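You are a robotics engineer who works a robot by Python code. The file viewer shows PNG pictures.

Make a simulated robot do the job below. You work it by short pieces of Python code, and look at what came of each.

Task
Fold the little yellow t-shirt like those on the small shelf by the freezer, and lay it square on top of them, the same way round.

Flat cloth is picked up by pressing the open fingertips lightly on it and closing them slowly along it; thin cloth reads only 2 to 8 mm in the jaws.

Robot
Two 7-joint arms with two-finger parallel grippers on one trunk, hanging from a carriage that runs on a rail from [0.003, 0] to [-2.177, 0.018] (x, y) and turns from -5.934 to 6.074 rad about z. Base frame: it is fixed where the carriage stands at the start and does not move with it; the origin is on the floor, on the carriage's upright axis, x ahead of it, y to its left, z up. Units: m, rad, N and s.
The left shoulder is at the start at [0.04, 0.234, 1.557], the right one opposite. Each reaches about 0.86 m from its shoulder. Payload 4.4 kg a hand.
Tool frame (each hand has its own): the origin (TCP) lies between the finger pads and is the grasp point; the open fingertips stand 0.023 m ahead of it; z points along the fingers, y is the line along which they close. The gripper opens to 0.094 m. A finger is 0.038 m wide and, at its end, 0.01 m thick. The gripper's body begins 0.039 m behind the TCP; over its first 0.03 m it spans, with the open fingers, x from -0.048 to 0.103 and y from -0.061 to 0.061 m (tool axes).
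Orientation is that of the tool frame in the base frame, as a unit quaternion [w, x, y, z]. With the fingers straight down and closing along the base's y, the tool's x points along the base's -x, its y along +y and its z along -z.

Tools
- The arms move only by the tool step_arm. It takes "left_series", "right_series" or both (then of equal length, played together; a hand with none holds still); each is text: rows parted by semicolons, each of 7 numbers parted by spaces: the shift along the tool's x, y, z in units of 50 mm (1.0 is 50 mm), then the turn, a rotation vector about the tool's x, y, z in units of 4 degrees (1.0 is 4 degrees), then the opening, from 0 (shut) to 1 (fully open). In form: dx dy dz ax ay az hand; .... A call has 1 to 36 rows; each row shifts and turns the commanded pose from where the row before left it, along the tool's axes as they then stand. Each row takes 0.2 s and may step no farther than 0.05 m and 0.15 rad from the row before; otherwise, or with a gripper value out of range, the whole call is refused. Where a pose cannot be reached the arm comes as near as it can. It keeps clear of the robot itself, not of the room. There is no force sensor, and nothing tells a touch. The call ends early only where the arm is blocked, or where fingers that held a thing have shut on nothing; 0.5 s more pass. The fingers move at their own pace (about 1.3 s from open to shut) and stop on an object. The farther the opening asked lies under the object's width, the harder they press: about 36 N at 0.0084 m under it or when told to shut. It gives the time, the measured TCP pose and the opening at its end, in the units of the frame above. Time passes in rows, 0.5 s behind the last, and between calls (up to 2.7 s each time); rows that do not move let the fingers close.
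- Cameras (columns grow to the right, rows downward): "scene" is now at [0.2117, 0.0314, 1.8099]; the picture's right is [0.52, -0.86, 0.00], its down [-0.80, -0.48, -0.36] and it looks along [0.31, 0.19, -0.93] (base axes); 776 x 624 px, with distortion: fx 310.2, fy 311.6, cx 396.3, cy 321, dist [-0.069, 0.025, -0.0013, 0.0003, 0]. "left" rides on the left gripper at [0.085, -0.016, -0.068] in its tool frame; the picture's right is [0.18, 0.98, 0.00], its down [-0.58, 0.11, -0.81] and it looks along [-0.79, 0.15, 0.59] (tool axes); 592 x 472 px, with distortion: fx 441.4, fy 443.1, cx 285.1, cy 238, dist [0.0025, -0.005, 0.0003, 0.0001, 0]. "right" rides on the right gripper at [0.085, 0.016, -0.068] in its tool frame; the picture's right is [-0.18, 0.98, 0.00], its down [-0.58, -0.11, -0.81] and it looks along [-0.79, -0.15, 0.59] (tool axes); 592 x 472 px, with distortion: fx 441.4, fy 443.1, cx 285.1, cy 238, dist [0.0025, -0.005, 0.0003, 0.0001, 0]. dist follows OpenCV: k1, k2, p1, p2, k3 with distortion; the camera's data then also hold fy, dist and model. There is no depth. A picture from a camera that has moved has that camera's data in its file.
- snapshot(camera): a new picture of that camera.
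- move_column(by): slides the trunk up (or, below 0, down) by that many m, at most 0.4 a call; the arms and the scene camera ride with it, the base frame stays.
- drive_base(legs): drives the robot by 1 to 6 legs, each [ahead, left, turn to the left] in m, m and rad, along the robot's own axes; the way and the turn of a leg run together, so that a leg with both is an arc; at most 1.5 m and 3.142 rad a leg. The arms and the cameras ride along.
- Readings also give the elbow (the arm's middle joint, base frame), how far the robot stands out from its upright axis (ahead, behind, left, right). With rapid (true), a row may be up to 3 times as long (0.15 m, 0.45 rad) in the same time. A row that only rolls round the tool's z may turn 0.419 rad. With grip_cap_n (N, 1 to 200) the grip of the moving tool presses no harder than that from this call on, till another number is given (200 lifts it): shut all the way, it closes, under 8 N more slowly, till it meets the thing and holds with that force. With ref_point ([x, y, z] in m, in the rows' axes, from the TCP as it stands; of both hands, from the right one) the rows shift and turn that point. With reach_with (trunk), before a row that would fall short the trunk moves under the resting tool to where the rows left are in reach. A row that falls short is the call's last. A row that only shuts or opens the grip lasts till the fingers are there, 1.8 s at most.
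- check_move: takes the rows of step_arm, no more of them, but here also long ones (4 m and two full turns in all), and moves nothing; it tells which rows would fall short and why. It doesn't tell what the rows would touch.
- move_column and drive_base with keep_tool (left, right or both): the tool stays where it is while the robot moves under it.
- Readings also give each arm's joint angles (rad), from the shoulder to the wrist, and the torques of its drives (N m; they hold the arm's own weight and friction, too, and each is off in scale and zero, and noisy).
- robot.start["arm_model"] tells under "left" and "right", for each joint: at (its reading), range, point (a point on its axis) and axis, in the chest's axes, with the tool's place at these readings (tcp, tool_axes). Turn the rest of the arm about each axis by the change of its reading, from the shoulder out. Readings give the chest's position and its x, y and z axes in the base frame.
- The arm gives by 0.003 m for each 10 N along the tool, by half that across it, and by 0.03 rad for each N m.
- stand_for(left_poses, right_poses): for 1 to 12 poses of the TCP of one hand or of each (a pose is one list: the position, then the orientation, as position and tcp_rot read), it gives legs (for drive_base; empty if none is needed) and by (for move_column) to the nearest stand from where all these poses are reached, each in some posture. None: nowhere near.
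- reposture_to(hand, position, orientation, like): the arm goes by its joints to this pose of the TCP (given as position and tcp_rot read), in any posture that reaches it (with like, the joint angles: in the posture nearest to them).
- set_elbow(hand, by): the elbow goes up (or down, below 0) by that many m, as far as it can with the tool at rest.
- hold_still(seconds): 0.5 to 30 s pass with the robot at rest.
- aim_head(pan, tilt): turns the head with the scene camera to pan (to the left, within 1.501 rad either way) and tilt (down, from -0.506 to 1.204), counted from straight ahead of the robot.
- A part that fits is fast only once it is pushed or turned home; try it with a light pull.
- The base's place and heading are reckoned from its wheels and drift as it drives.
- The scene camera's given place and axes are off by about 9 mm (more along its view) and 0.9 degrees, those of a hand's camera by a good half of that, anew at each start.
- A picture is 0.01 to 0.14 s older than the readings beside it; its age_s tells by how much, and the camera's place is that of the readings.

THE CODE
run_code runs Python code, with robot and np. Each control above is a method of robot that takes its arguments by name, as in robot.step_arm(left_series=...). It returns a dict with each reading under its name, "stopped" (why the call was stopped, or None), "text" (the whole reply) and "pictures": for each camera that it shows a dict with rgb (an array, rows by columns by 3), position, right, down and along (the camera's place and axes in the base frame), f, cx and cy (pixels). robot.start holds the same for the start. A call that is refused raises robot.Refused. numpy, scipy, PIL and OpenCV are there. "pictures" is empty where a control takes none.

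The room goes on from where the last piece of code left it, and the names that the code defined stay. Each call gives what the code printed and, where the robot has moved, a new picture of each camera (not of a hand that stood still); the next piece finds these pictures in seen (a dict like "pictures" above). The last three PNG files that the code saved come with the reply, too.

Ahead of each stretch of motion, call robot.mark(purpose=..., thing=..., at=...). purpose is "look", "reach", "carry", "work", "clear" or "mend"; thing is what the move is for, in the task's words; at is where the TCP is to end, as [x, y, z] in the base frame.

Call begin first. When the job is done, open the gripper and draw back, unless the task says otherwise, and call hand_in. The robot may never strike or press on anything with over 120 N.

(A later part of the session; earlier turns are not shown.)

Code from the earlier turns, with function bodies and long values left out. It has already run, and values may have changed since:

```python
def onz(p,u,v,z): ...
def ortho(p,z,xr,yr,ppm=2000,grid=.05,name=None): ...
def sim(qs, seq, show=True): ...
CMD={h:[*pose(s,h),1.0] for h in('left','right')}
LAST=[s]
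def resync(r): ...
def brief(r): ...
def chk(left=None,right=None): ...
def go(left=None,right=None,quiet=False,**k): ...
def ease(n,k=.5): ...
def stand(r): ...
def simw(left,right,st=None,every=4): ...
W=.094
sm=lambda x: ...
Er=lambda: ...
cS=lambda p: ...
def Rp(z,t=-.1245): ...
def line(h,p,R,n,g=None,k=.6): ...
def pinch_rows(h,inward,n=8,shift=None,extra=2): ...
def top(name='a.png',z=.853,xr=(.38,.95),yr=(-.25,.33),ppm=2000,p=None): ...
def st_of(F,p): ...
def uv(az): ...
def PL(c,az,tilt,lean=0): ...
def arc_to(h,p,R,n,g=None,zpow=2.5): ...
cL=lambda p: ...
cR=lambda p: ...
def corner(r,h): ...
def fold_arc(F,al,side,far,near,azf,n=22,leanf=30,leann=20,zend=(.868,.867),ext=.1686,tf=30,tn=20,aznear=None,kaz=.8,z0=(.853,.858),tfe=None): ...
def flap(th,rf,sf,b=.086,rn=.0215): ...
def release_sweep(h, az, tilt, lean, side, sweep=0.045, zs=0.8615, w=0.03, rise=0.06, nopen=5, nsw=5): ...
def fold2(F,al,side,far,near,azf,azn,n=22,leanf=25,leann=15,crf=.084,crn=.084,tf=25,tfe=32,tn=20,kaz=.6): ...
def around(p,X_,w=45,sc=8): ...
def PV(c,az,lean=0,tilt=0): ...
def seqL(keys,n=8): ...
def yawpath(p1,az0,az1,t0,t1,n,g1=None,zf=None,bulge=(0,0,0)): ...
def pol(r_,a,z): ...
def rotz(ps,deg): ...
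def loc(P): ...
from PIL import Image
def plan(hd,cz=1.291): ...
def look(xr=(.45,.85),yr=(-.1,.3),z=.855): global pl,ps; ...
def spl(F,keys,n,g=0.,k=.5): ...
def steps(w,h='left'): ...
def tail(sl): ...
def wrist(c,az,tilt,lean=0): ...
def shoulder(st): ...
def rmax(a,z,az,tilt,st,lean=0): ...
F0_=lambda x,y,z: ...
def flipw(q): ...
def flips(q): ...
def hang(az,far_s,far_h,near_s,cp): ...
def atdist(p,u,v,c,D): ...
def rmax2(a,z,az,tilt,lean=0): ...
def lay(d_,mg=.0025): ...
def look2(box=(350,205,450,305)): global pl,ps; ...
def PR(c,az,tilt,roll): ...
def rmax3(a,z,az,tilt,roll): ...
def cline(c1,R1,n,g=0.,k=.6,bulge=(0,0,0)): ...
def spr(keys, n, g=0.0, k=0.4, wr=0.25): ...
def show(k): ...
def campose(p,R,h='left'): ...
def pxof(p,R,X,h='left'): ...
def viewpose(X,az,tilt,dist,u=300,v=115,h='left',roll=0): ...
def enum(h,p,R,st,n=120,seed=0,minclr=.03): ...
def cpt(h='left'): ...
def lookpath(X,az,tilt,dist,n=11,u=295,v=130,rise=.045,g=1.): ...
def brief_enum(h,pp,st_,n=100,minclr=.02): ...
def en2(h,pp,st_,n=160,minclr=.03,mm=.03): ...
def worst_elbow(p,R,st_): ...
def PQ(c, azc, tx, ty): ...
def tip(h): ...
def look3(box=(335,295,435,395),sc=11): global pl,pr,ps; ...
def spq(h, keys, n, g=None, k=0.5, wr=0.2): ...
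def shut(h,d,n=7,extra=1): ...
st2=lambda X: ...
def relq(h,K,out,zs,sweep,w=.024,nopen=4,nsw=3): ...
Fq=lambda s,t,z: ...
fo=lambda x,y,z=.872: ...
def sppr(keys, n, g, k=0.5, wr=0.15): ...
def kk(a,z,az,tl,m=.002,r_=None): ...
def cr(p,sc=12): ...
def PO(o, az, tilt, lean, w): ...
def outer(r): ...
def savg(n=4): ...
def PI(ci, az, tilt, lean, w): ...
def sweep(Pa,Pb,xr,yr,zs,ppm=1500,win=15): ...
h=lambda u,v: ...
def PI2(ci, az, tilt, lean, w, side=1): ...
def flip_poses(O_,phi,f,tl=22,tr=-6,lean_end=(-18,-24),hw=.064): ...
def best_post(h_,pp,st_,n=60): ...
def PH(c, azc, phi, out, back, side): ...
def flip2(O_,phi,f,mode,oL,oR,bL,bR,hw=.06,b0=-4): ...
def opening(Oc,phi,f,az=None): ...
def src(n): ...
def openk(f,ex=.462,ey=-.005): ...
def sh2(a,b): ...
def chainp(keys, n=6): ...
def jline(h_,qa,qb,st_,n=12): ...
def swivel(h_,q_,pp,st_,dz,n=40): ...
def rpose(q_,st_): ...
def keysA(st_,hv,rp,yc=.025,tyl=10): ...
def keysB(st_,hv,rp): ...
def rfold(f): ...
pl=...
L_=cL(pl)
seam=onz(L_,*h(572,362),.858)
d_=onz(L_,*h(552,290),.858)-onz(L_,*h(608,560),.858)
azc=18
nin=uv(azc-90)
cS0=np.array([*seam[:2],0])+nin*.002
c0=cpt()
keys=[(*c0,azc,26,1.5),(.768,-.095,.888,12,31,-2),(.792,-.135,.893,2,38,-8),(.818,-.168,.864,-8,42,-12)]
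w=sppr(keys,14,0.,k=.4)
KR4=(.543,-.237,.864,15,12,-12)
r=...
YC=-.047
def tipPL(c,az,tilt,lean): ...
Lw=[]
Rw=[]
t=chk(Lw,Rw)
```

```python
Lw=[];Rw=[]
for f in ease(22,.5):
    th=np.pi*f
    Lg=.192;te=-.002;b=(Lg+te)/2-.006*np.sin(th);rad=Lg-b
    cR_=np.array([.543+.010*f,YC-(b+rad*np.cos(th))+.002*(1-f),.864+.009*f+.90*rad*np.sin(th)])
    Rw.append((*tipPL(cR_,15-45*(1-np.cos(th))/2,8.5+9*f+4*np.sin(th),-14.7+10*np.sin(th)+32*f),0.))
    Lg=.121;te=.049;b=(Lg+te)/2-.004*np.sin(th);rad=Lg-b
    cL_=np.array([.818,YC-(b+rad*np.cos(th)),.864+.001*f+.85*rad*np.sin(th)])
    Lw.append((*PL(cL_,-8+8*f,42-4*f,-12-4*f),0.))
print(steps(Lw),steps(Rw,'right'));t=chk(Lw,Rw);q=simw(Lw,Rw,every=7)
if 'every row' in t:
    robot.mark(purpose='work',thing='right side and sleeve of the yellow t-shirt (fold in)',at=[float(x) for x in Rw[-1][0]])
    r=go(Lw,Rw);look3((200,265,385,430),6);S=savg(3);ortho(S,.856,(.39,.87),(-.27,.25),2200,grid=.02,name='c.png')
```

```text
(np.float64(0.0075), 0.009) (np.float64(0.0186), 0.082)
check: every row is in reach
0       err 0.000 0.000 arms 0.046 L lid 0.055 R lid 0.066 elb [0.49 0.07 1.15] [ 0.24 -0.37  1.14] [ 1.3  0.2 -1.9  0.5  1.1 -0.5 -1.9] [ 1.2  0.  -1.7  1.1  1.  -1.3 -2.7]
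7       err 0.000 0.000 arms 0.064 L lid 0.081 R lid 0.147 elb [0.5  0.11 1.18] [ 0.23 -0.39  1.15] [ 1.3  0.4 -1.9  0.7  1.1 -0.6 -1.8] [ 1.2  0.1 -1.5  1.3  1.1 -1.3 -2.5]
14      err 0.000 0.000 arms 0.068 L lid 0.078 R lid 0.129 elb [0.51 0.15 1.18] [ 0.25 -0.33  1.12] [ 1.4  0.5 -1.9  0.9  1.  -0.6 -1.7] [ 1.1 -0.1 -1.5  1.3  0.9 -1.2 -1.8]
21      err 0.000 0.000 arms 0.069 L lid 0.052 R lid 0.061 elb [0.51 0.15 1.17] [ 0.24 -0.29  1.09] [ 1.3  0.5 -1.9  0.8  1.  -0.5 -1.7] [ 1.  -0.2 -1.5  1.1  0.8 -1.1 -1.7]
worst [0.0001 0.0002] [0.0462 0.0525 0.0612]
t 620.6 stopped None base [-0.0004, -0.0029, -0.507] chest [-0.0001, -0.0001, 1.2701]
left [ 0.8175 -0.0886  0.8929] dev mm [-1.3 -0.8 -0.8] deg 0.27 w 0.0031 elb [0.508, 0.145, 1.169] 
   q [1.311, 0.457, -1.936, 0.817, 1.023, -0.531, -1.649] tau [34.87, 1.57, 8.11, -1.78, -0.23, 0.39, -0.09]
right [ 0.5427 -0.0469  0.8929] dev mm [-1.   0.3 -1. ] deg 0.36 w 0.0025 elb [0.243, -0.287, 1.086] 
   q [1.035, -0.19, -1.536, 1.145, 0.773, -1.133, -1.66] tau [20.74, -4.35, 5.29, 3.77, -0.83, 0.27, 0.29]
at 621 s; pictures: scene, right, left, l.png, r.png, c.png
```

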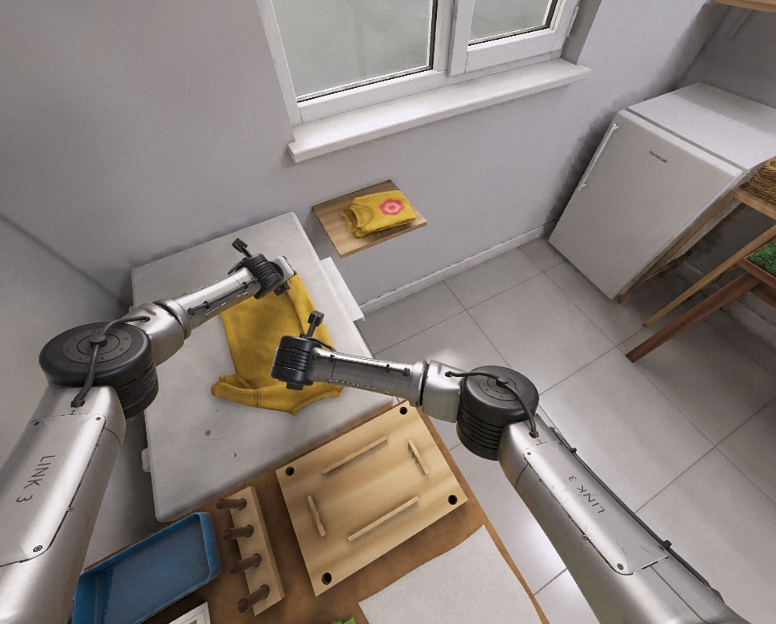

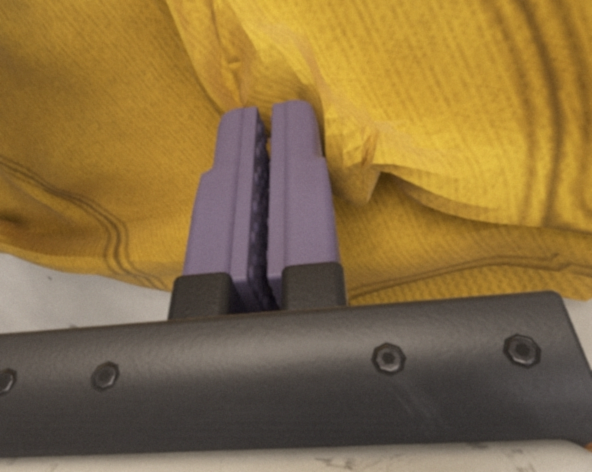

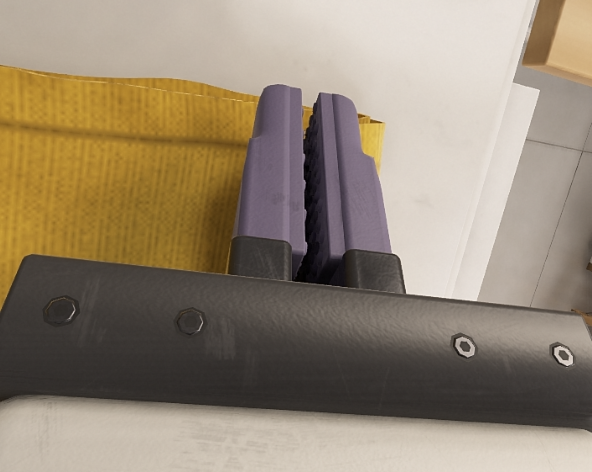

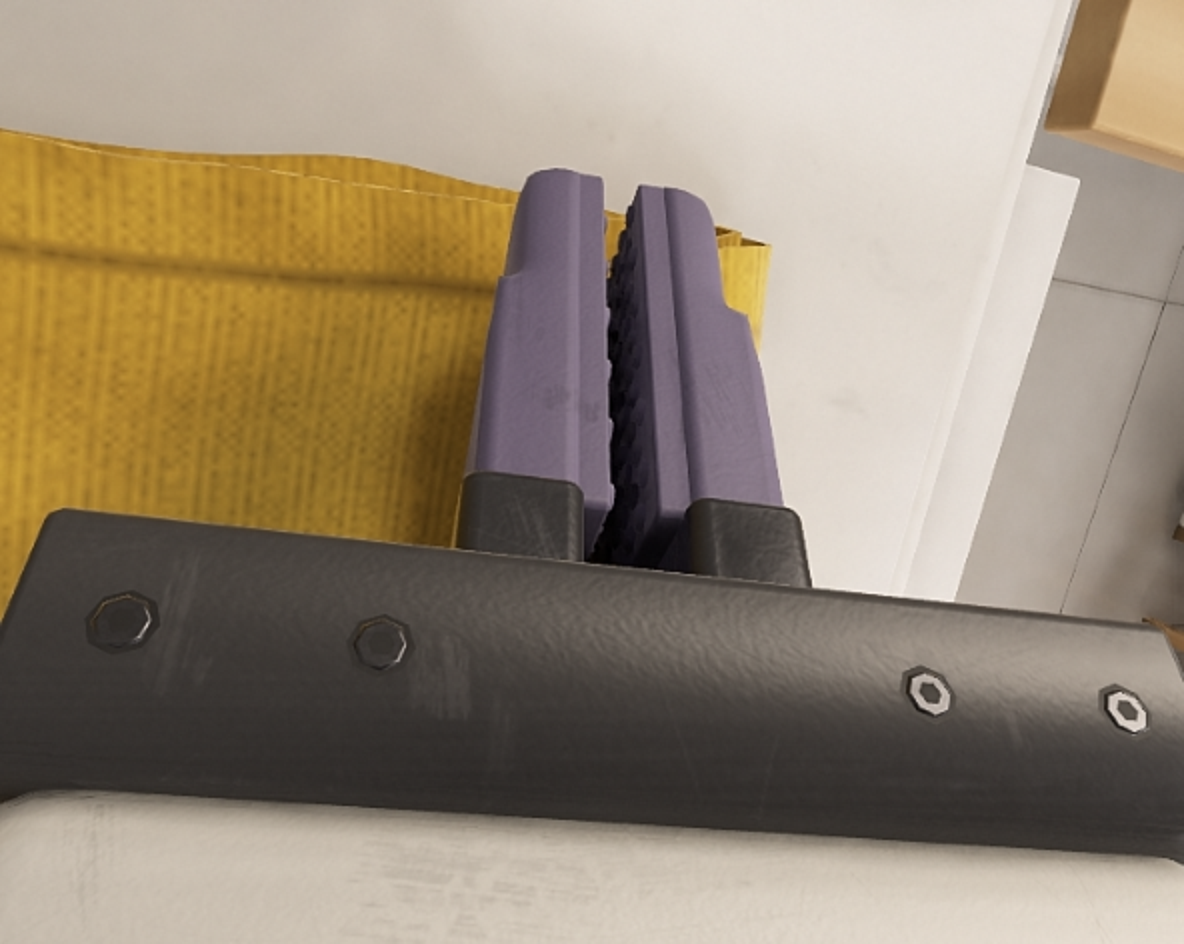

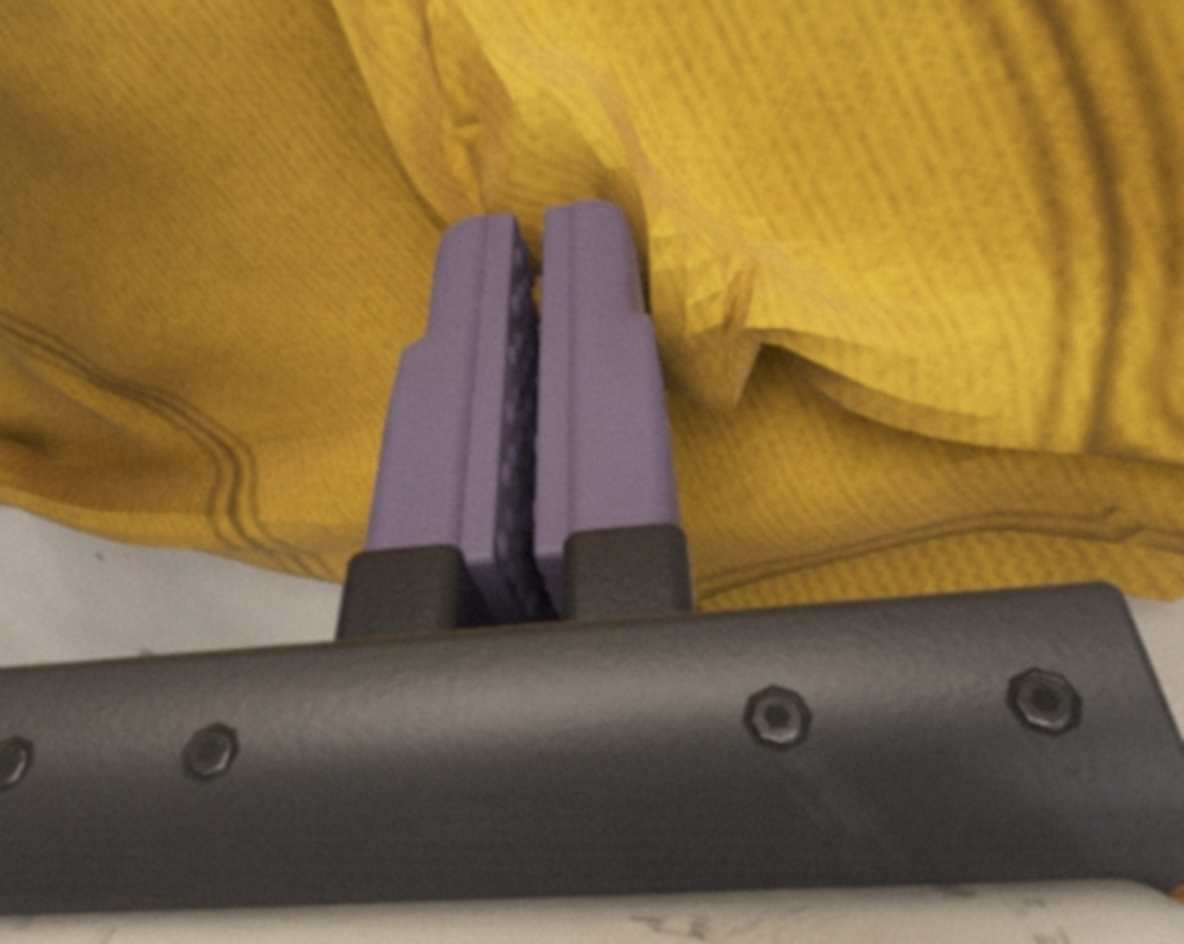

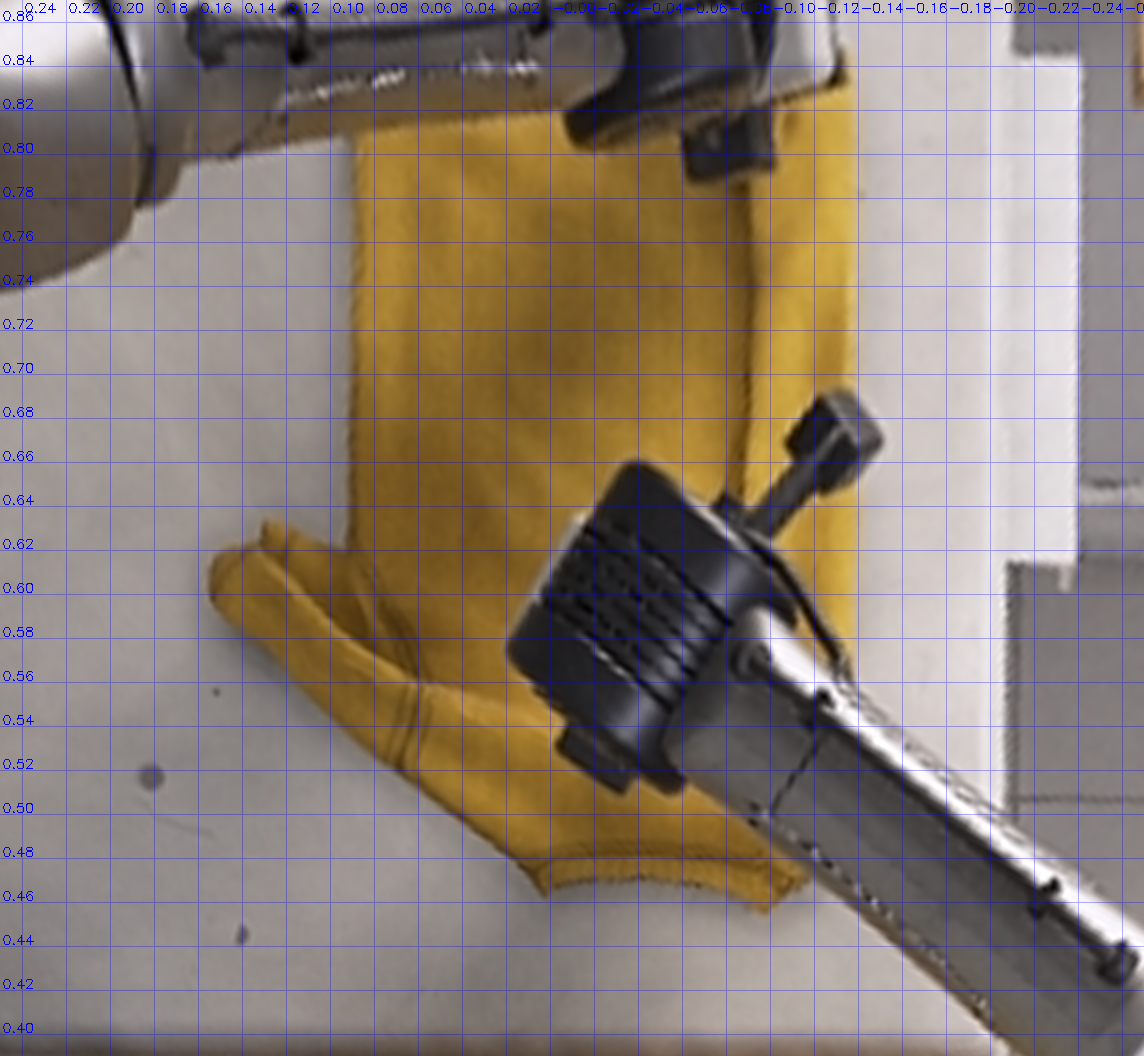

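```python
def rel2(h_,az,tilt,lean,side,pre=(0,0,0),sweep=.04,zs=.8615,w=.028,nopen=5,nsw=4,lean_e=None):
    p0,R0,_=CMD[h_];c0=p0+R0@np.array([-.019*min(1,np.sin(np.radians(tilt))/.3),0,.023]);inw=uv(az-90*side);out=[];le=0 if lean_e is None else lean_e
    pre=np.array(pre,float);out+=[(*PL(c0+pre*f,az,tilt,lean),0.) for f in(.5,1)];c0=c0+pre
    for i in range(1,nopen+1):
        f=i/nopen;c=c0+inw*(w/2)*np.clip((i-1)/(nopen-1),0,1);c[2]=c0[2]+(zs-c0[2])*f*f
        out.append((*PL(c,az,tilt,lean+(le-lean)*f),min(1,f*1.25)*w/W))
    for i in range(1,nsw+1): out.append((*PL(c+inw*sweep*i/nsw,az,tilt,le),w/W))
    return out,(*(c+inw*sweep),az,tilt,le)
def sppr2(keys,n,g0,g1,k=.5):
    w=sppr(keys,n,0.,k=k);return [(a,b,g0+(g1-g0)*sm((i-2)/max(1,n-4))) for i,(a,b,_) in enumerate(w)]
La,Ke=rel2('left',0,38,-16,-1,pre=(0,-.001,-.002),sweep=.036,zs=.8615,lean_e=-4)
Ra,KRe=rel2('right',-30,17.5,17.3,-1,pre=(.004,.012,0),sweep=.036,zs=.8655,lean_e=15)
Lb=sppr2([Ke,(Ke[0],Ke[1]+.008,.885,0,38,-4),(.76,.01,.94,-3,34,-2),(.66,.075,.955,-8,28,3)],13,.028/W,.045/W)
Rb_=sppr2([KRe,(KRe[0]+.002,KRe[1]+.005,.89,-30,18,18),(.565,-.05,.945,-20,22,16),(.59,-.13,.965,0,30,8)],13,.028/W,.04/W)
Lw=La+Lb;Rw=Ra+Rb_
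print(steps(Lw),steps(Rw,'right'),max(worst_elbow(*w_[:2],stand(LAST[0])) for w_ in Lw));t=chk(Lw,Rw);q=simw(Lw,Rw,every=4)
seq=[('h%d'%h_ if i%6==0 else '',(h_,1.27),Lw[-1][:2],Rw[-1][:2]) for i,h_ in enumerate(np.linspace(-29,20,25))]
q1,o=sim(q,seq);print(o[:,:2].max(0),o[:,2:].min(0))
```

```text
(np.float64(0.0246), 0.042) (np.float64(0.0233), 0.075) 0.391
check: right hand would fall short: row 11 (row 11: joint 2 at its end (1 is at the shoulder); short by 0.006 m and 0.0 rad; another posture of the arm reaches the last pose; with reach_with the robot looks for a place from which the rows are in reach)
0       err 0.000 0.000 arms 0.064 L lid 0.051 R lid 0.061 elb [0.51 0.14 1.17] [ 0.25 -0.28  1.09] [ 1.3  0.5 -1.9  0.8  1.  -0.5 -1.7] [ 1.  -0.2 -1.5  1.1  0.8 -1.1 -1.7]
4       err 0.000 0.000 arms 0.050 L lid 0.056 R lid 0.062 elb [0.51 0.13 1.17] [ 0.25 -0.26  1.09] [ 1.3  0.4 -2.   0.8  1.1 -0.6 -1.7] [ 1.  -0.3 -1.5  1.   0.8 -1.1 -1.7]
8       err 0.000 0.000 arms 0.035 L lid 0.059 R lid 0.061 elb [0.51 0.14 1.18] [ 0.26 -0.22  1.1 ] [ 1.3  0.4 -2.   0.8  1.  -0.7 -1.7] [ 1.  -0.4 -1.5  0.9  0.8 -1.1 -1.7]
12      err 0.000 0.005 arms 0.035 L lid 0.083 R lid 0.081 elb [0.52 0.18 1.2 ] [ 0.26 -0.22  1.12] [ 1.4  0.5 -2.   1.   1.  -0.7 -1.7] [ 1.1 -0.4 -1.6  0.9  0.8 -1.1 -1.7]
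16      err 0.000 0.000 arms 0.042 L wall 0.119 R lid 0.128 elb [0.52 0.26 1.25] [ 0.27 -0.28  1.14] [ 1.5  0.8 -2.   1.4  1.  -0.8 -1.7] [ 1.2 -0.2 -1.5  1.1  0.9 -1.1 -1.7]
20      err 0.000 0.000 arms 0.073 L wall 0.053 R lid 0.156 elb [0.5  0.32 1.27] [ 0.26 -0.34  1.16] [ 1.6  1.  -2.1  1.7  1.  -1.  -1.7] [ 1.3 -0.1 -1.6  1.2  1.  -1.1 -2. ]
23      err 0.000 0.000 arms 0.097 L wall 0.026 R lid 0.164 elb [0.49 0.35 1.27] [ 0.26 -0.35  1.17] [ 1.7  1.  -2.1  1.8  0.9 -1.  -1.7] [ 1.3 -0.  -1.6  1.2  1.  -1.  -2.2]
worst [0.0002 0.0171] [0.0336 0.0259 0.0602]
h-29    err 0.000 0.000 arms 0.098 L wall 0.026 R lid 0.164 elb [0.49 0.35 1.27] [ 0.26 -0.35  1.17] [ 1.7  1.  -2.1  1.8  0.9 -1.  -1.7] [ 1.3 -0.  -1.6  1.2  1.  -1.  -2.2]
h-16    err 0.000 0.000 arms 0.098 L wall 0.036 R lid 0.164 elb [0.46 0.34 1.27] [ 0.3  -0.39  1.17] [ 1.6  0.7 -2.1  1.6  1.  -1.  -1.8] [ 1.3  0.2 -1.6  1.5  0.9 -1.1 -2.1]
h-4     err 0.000 0.000 arms 0.098 L wall 0.052 R lid 0.164 elb [0.42 0.32 1.26] [ 0.33 -0.42  1.17] [ 1.6  0.4 -2.   1.4  1.1 -0.9 -1.9] [ 1.3  0.5 -1.5  1.7  0.9 -1.1 -1.9]
h7      err 0.000 0.000 arms 0.098 L wall 0.078 R lid 0.164 elb [0.38 0.3  1.24] [ 0.37 -0.44  1.18] [ 1.5  0.1 -2.   1.2  1.2 -0.9 -2.1] [ 1.2  0.8 -1.5  1.9  0.8 -1.2 -1.8]
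h20     err 0.000 0.000 arms 0.097 L poster 0.118 R lid 0.164 elb [0.33 0.25 1.22] [ 0.39 -0.45  1.2 ] [ 1.5 -0.2 -1.9  0.8  1.3 -0.9 -2.4] [ 1.2  1.1 -1.5  2.   0.8 -1.1 -1.7]
[0. 0.] [0.0975 0.0259 0.1637]
at 621 s; pictures: scene
```

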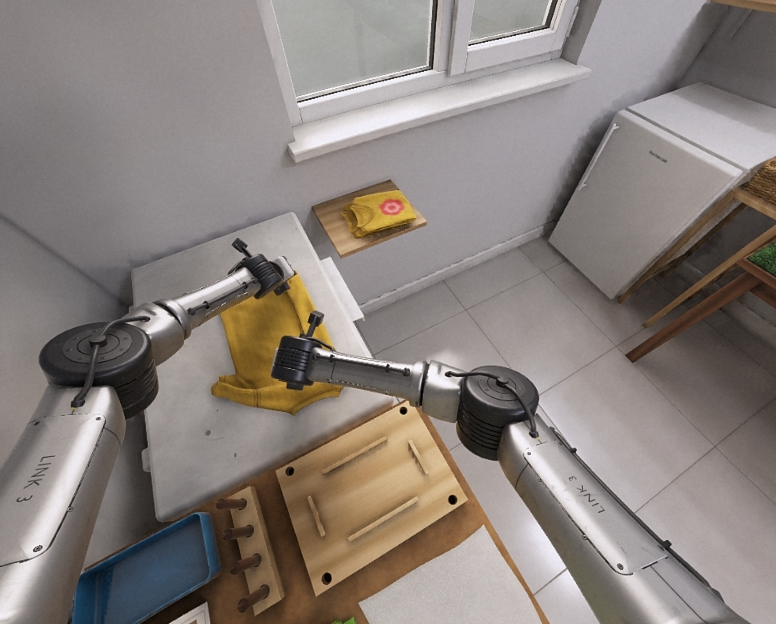

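```python
Ra,KRe=rel2('right',-30,17.5,17.3,-1,pre=(.004,.012,0),sweep=.034,zs=.870,lean_e=25)
Lb=sppr2([Ke,(Ke[0],Ke[1]+.008,.885,0,38,-4),(.76,.0,.935,-3,34,0),(.672,.05,.95,-8,30,9)],13,.028/W,.045/W)
Rb_=sppr2([KRe,(KRe[0]+.001,KRe[1]+.003,.893,-30,19,27),(.562,-.05,.945,-20,24,22),(.59,-.14,.965,0,30,10)],13,.028/W,.04/W)
Lw=La+Lb;Rw=Ra+Rb_
print(steps(Lw),steps(Rw,'right'),max(worst_elbow(*w_[:2],stand(LAST[0])) for w_ in Lw));t=chk(Lw,Rw);q=simw(Lw,Rw,every=12)
seq=[('h%d'%h_ if i%12==0 else '',(h_,1.27),Lw[-1][:2],Rw[-1][:2]) for i,h_ in enumerate(np.linspace(-29,20,25))]
q1,o=sim(q,seq);print(o[:,:2].max(0),o[:,2:].min(0))
print([ (k,v) for k,v in LAST[0].items() if 'stand' in k or 'out' in k])
if 'every row' in t:
    robot.mark(purpose='clear',thing='right flap of the yellow t-shirt',at=[float(x) for x in Rw[-1][0]])
    r=go(Lw,Rw);S=savg(3);ortho(S,.856,(.39,.87),(-.27,.25),2200,grid=.02,name='c.png')
```

```text
(np.float64(0.0225), 0.042) (np.float64(0.0234), 0.074) 0.356
check: every row is in reach
0       err 0.000 0.000 arms 0.064 L lid 0.051 R lid 0.061 elb [0.51 0.14 1.17] [ 0.25 -0.28  1.09] [ 1.3  0.5 -1.9  0.8  1.  -0.5 -1.7] [ 1.  -0.2 -1.5  1.1  0.8 -1.1 -1.7]
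12      err 0.000 0.000 arms 0.049 L lid 0.081 R lid 0.075 elb [0.52 0.17 1.2 ] [ 0.25 -0.25  1.09] [ 1.4  0.5 -2.   1.   1.  -0.7 -1.7] [ 1.  -0.3 -1.5  1.   0.7 -1.  -1.6]
23      err 0.000 0.000 arms 0.086 L wall 0.068 R lid 0.162 elb [0.5  0.31 1.27] [ 0.25 -0.36  1.16] [ 1.7  0.9 -2.1  1.8  0.9 -1.1 -1.7] [ 1.3 -0.  -1.5  1.2  1.  -1.  -2.3]
worst [0.0002 0.0001] [0.0429 0.0505 0.0551]
h-29    err 0.000 0.000 arms 0.086 L wall 0.068 R lid 0.162 elb [0.5  0.31 1.27] [ 0.25 -0.36  1.16] [ 1.7  0.9 -2.1  1.8  0.9 -1.1 -1.7] [ 1.3 -0.  -1.5  1.2  1.  -1.  -2.3]
h-4     err 0.000 0.000 arms 0.081 L wall 0.092 R lid 0.162 elb [0.43 0.28 1.25] [ 0.32 -0.43  1.16] [ 1.6  0.3 -2.   1.3  1.1 -1.  -1.9] [ 1.2  0.6 -1.5  1.7  0.9 -1.1 -2. ]
h20     err 0.000 0.000 arms 0.072 L wall 0.141 R lid 0.162 elb [0.33 0.2  1.21] [ 0.38 -0.46  1.19] [ 1.4 -0.4 -1.9  0.7  1.2 -0.9 -2.4] [ 1.1  1.2 -1.4  2.   0.8 -1.1 -1.7]
[0.0001 0.    ] [0.0719 0.0681 0.1621]
[("left joints allow a turn about the tool's z of", [1.571, -5.585]), ("right joints allow a turn about the tool's z of", [2.443, -1.571]), ('stands out', [0.79, 0.09, 0.45, 0.3])]
t 626.5 stopped None base [-0.0004, -0.0029, -0.507] chest [-0.0002, -0.0001, 1.2729]
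left [0.6756 0.0446 0.9786] dev mm [-0.7 -0.2 -0.5] deg 0.11 w 0.0445 elb [0.504, 0.306, 1.276] 
   q [1.649, 0.904, -2.136, 1.765, 0.906, -1.105, -1.663] tau [26.08, -0.18, 11.4, 0.1, -0.31, -0.09, -0.09]
right [ 0.5944 -0.1451  0.9935] dev mm [-0.6  0.  -0.5] deg 0.07 w 0.0403 elb [0.252, -0.363, 1.16] 
   q [1.258, -0.019, -1.52, 1.215, 0.995, -1.025, -2.285] tau [24.27, -1.57, 6.84, 2.0, -0.77, 0.31, 0.23]
at 627 s; pictures: scene, right, left, c.png
```

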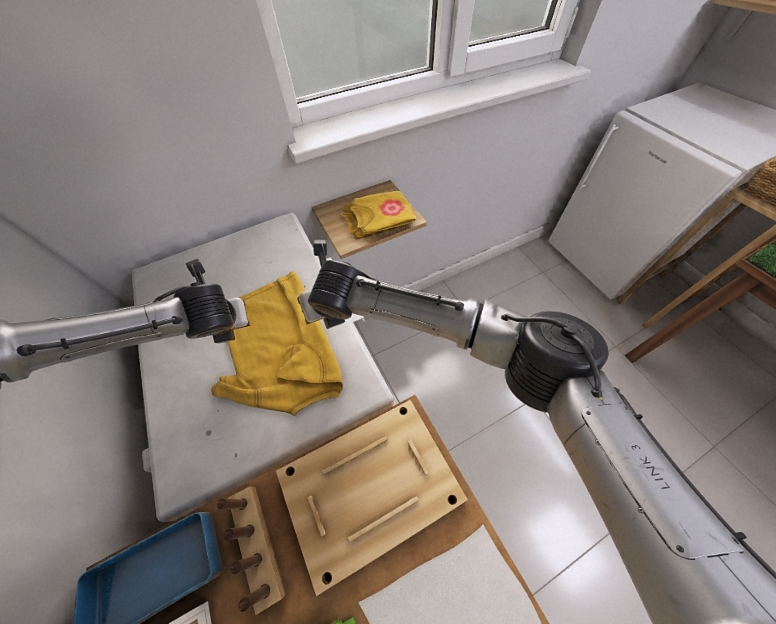

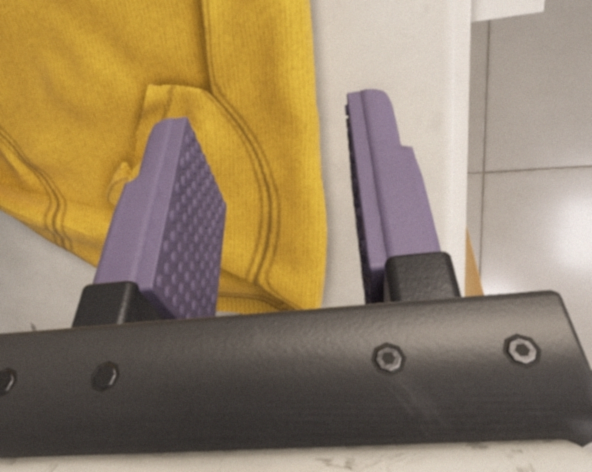

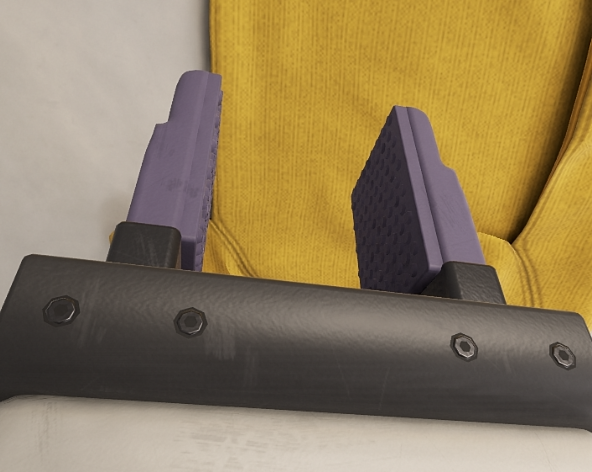

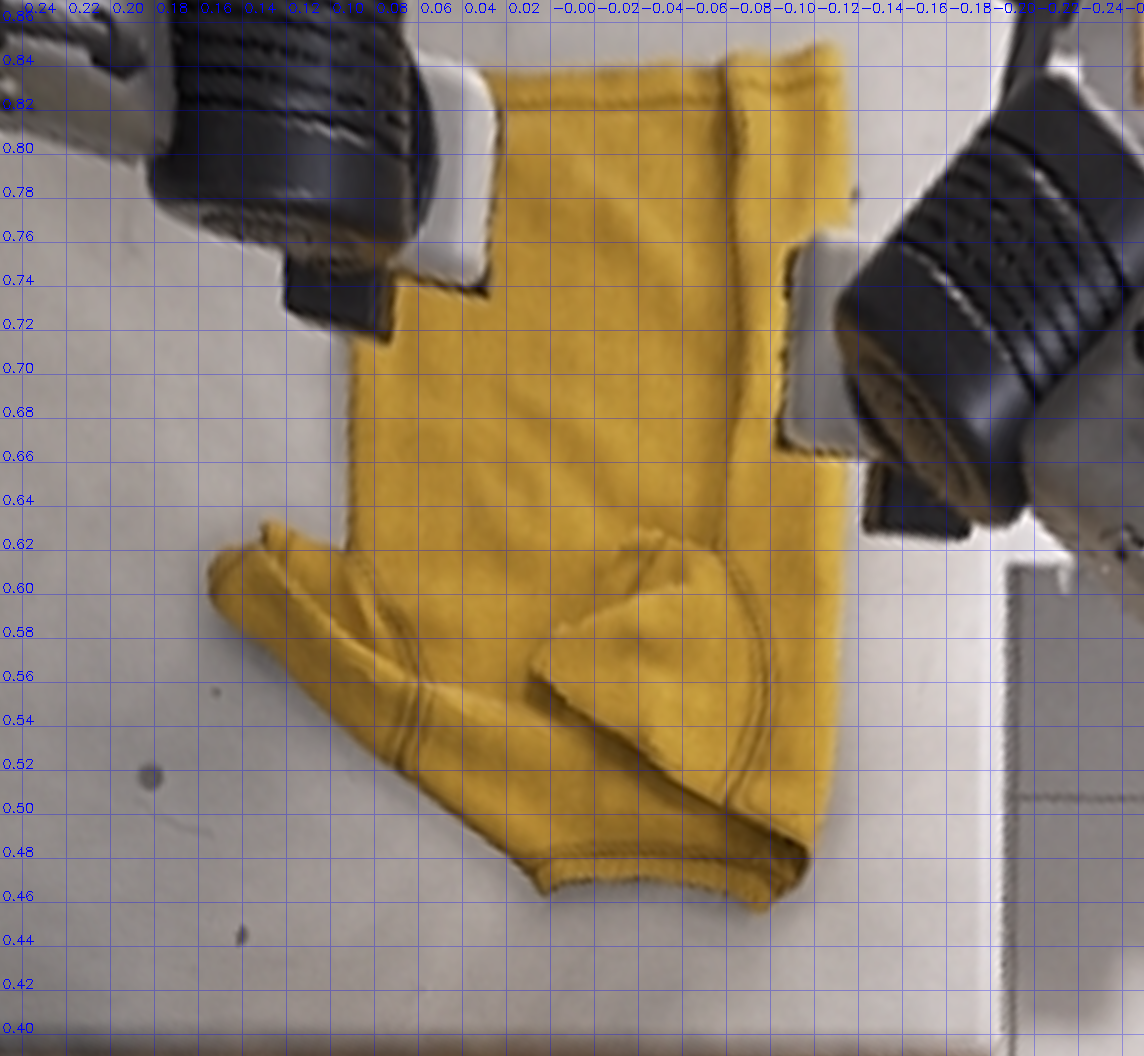

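```python
robot.mark(purpose='reach',thing='left cuff and left hem corner of the yellow t-shirt',at=[.60,.15,.88])
r=robot.drive_base(legs=[[0,0,float(np.radians(17)-LAST[0]['robot x, y, heading'][2])]],keep_tool='both');LAST[0]=r;brief(r);resync(r)
if r['stopped']: print(r['text'])
S=savg(3);ortho(S,.856,(.39,.87),(-.27,.25),2200,grid=.02,name='c.png')
```

```text
t 633.6 stopped None base [-0.0029, -0.0007, 0.289] chest [0.0, -0.0003, 1.2704]
left [0.6759 0.0383 0.9783] dev mm [-0.4 -6.5 -0.8] deg 0.56 w 0.0445 elb [0.342, 0.216, 1.211] 
   q [1.431, -0.26, -1.908, 0.768, 1.197, -0.951, -2.365] tau [32.77, -1.24, 8.31, -1.51, -0.23, 0.38, -0.07]
right [ 0.5936 -0.1499  0.9937] dev mm [-1.4 -4.8 -0.3] deg 0.53 w 0.0403 elb [0.372, -0.464, 1.185] 
   q [1.11, 1.084, -1.41, 2.004, 0.791, -1.133, -1.731] tau [16.95, 7.01, 6.8, 1.81, -0.86, 0.18, 0.18]
at 634 s; pictures: scene, right, left, c.png
```

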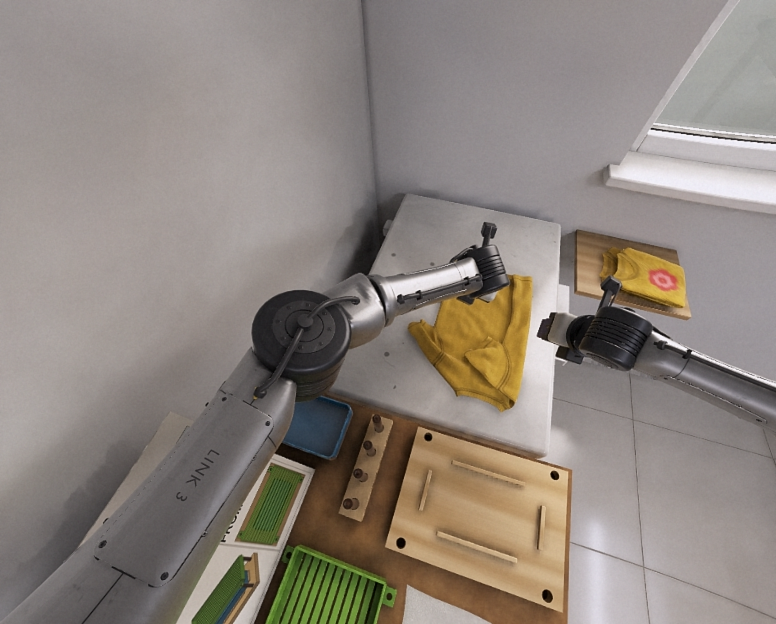

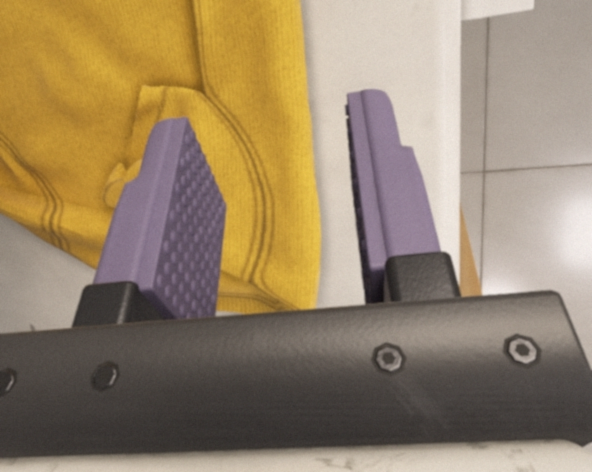

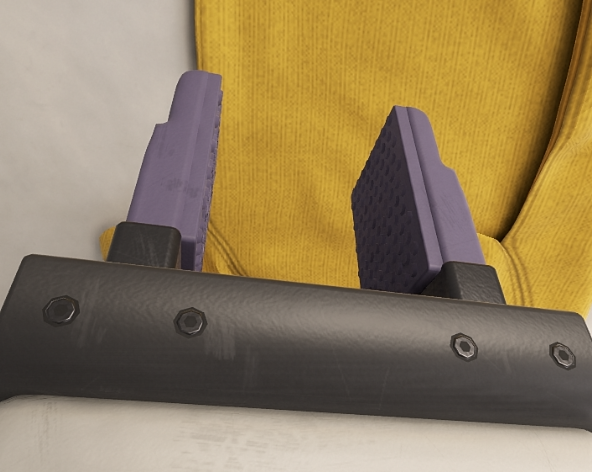

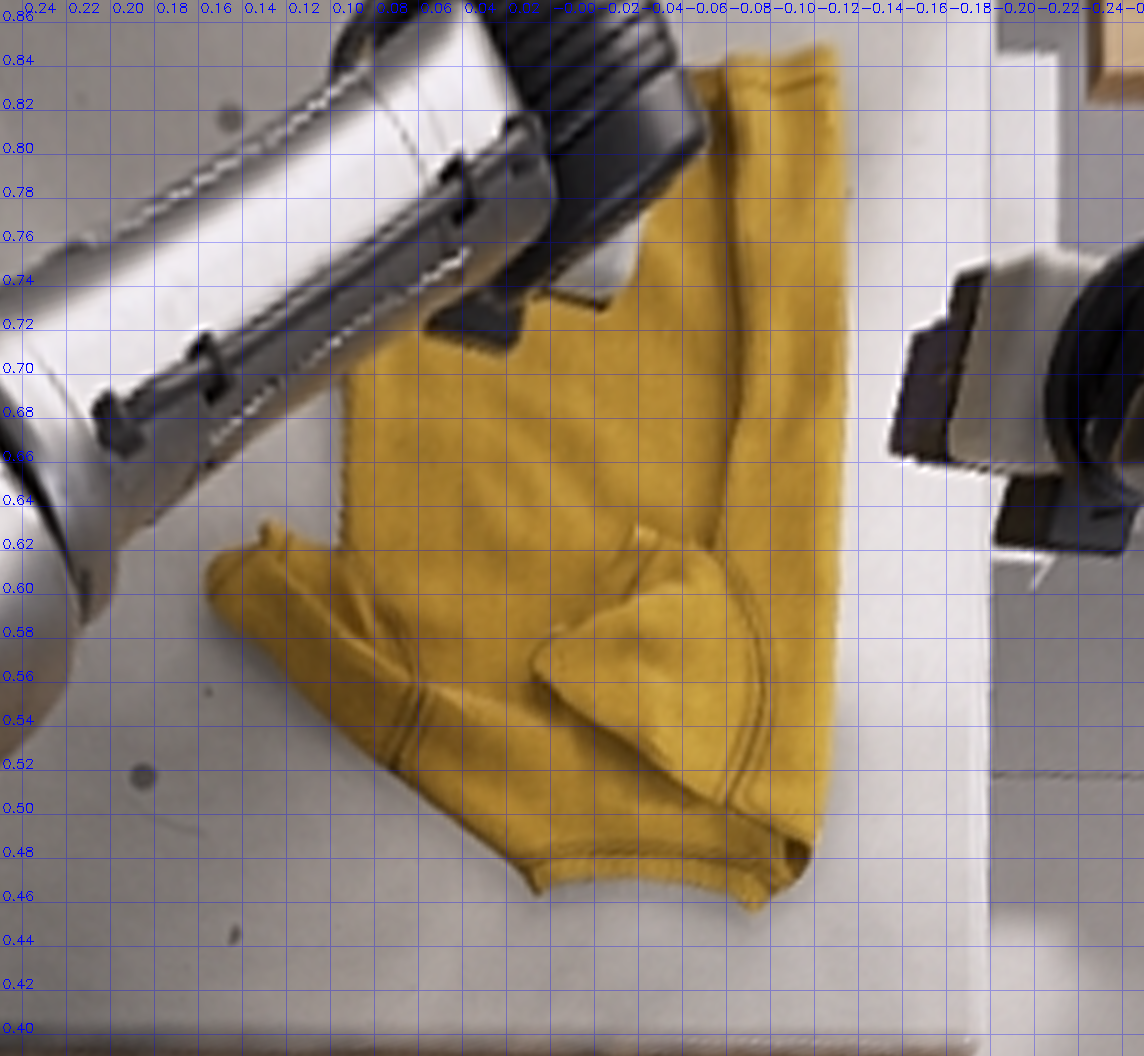

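```python
r=LAST[0];st_=stand(r)
Lw=sppr([(*cpt('left'),-8,30,9),(.635,.11,.95,-18,27,8),(.598,.150,.915,-27,24,6)],18,.04/W)
Rw=sppr([(*cpt('right'),0,30,10),(.66,-.115,.97,2,34,11),(.76,-.02,.945,6,39,13),(.812,.068,.905,6,42,13)],18,.038/W)
print(steps(Lw),steps(Rw,'right'),max(worst_elbow(*w_[:2],st_) for w_ in Lw));t=chk(Lw,Rw);q=simw(Lw,Rw,every=4)
for zc in(1.27,1.24):
    keys=[('',(st_[0],zc),Lw[-1][:2],Rw[-1][:2]),('pin',(st_[0],zc),PL((.597,.15,.851),-30,22,0),PL((.815,.075,.8505),6,42,0))]
    sim(q,chainp(keys,5))
```

```text
(np.float64(0.0093), 0.024) (np.float64(0.0238), 0.02) 0.391
check: every row is in reach
0       err 0.000 0.000 arms 0.073 L poster 0.136 R lid 0.163 elb [0.34 0.22 1.21] [ 0.38 -0.46  1.18] [ 1.4 -0.2 -1.9  0.8  1.2 -1.  -2.3] [ 1.1  1.1 -1.4  2.   0.8 -1.1 -1.8]
4       err 0.000 0.000 arms 0.071 L wall 0.111 R lid 0.164 elb [0.34 0.26 1.22] [ 0.4  -0.43  1.18] [ 1.5 -0.1 -1.9  1.   1.2 -0.9 -2.4] [ 1.2  1.  -1.4  1.8  0.8 -1.1 -1.8]
8       err 0.000 0.000 arms 0.079 L wall 0.065 R lid 0.149 elb [0.34 0.31 1.23] [ 0.43 -0.36  1.16] [ 1.5 -0.  -1.9  1.1  1.2 -0.9 -2.4] [ 1.2  0.8 -1.4  1.5  0.8 -0.9 -2. ]
12      err 0.000 0.000 arms 0.067 L wall 0.029 R lid 0.124 elb [0.33 0.35 1.23] [ 0.46 -0.27  1.15] [ 1.5  0.1 -1.9  1.2  1.2 -0.9 -2.5] [ 1.2  0.5 -1.4  1.1  0.8 -0.8 -2. ]
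16      err 0.000 0.000 arms 0.030 L wall 0.010 R lid 0.097 elb [0.32 0.36 1.22] [ 0.46 -0.18  1.14] [ 1.5  0.1 -1.9  1.3  1.2 -0.8 -2.6] [ 1.2  0.3 -1.4  0.7  0.8 -0.7 -2.1]
17      err 0.000 0.000 arms 0.025 L wall 0.008 R lid 0.093 elb [0.32 0.37 1.22] [ 0.45 -0.17  1.14] [ 1.5  0.1 -1.9  1.3  1.2 -0.8 -2.6] [ 1.2  0.2 -1.4  0.7  0.8 -0.7 -2.2]
worst [0.0002 0.0002] [0.0246 0.0076 0.0926]
pin     err 0.000 0.015 arms -0.004 L wall 0.023 R lid 0.044 elb [0.31 0.35 1.17] [ 0.43 -0.09  1.13] [ 1.3  0.1 -1.9  1.1  1.4 -0.8 -2.9] [ 1.2  0.  -1.9  0.3  1.1 -0.6 -2.2]
pin     err 0.000 0.001 arms -0.010 L wall 0.013 R lid 0.048 elb [0.32 0.36 1.16] [ 0.43 -0.07  1.11] [ 1.4  0.1 -1.9  1.2  1.4 -0.8 -2.8] [ 1.2 -0.1 -1.4  0.2  0.9 -0.6 -2.4]
at 634 s; pictures: scene
```

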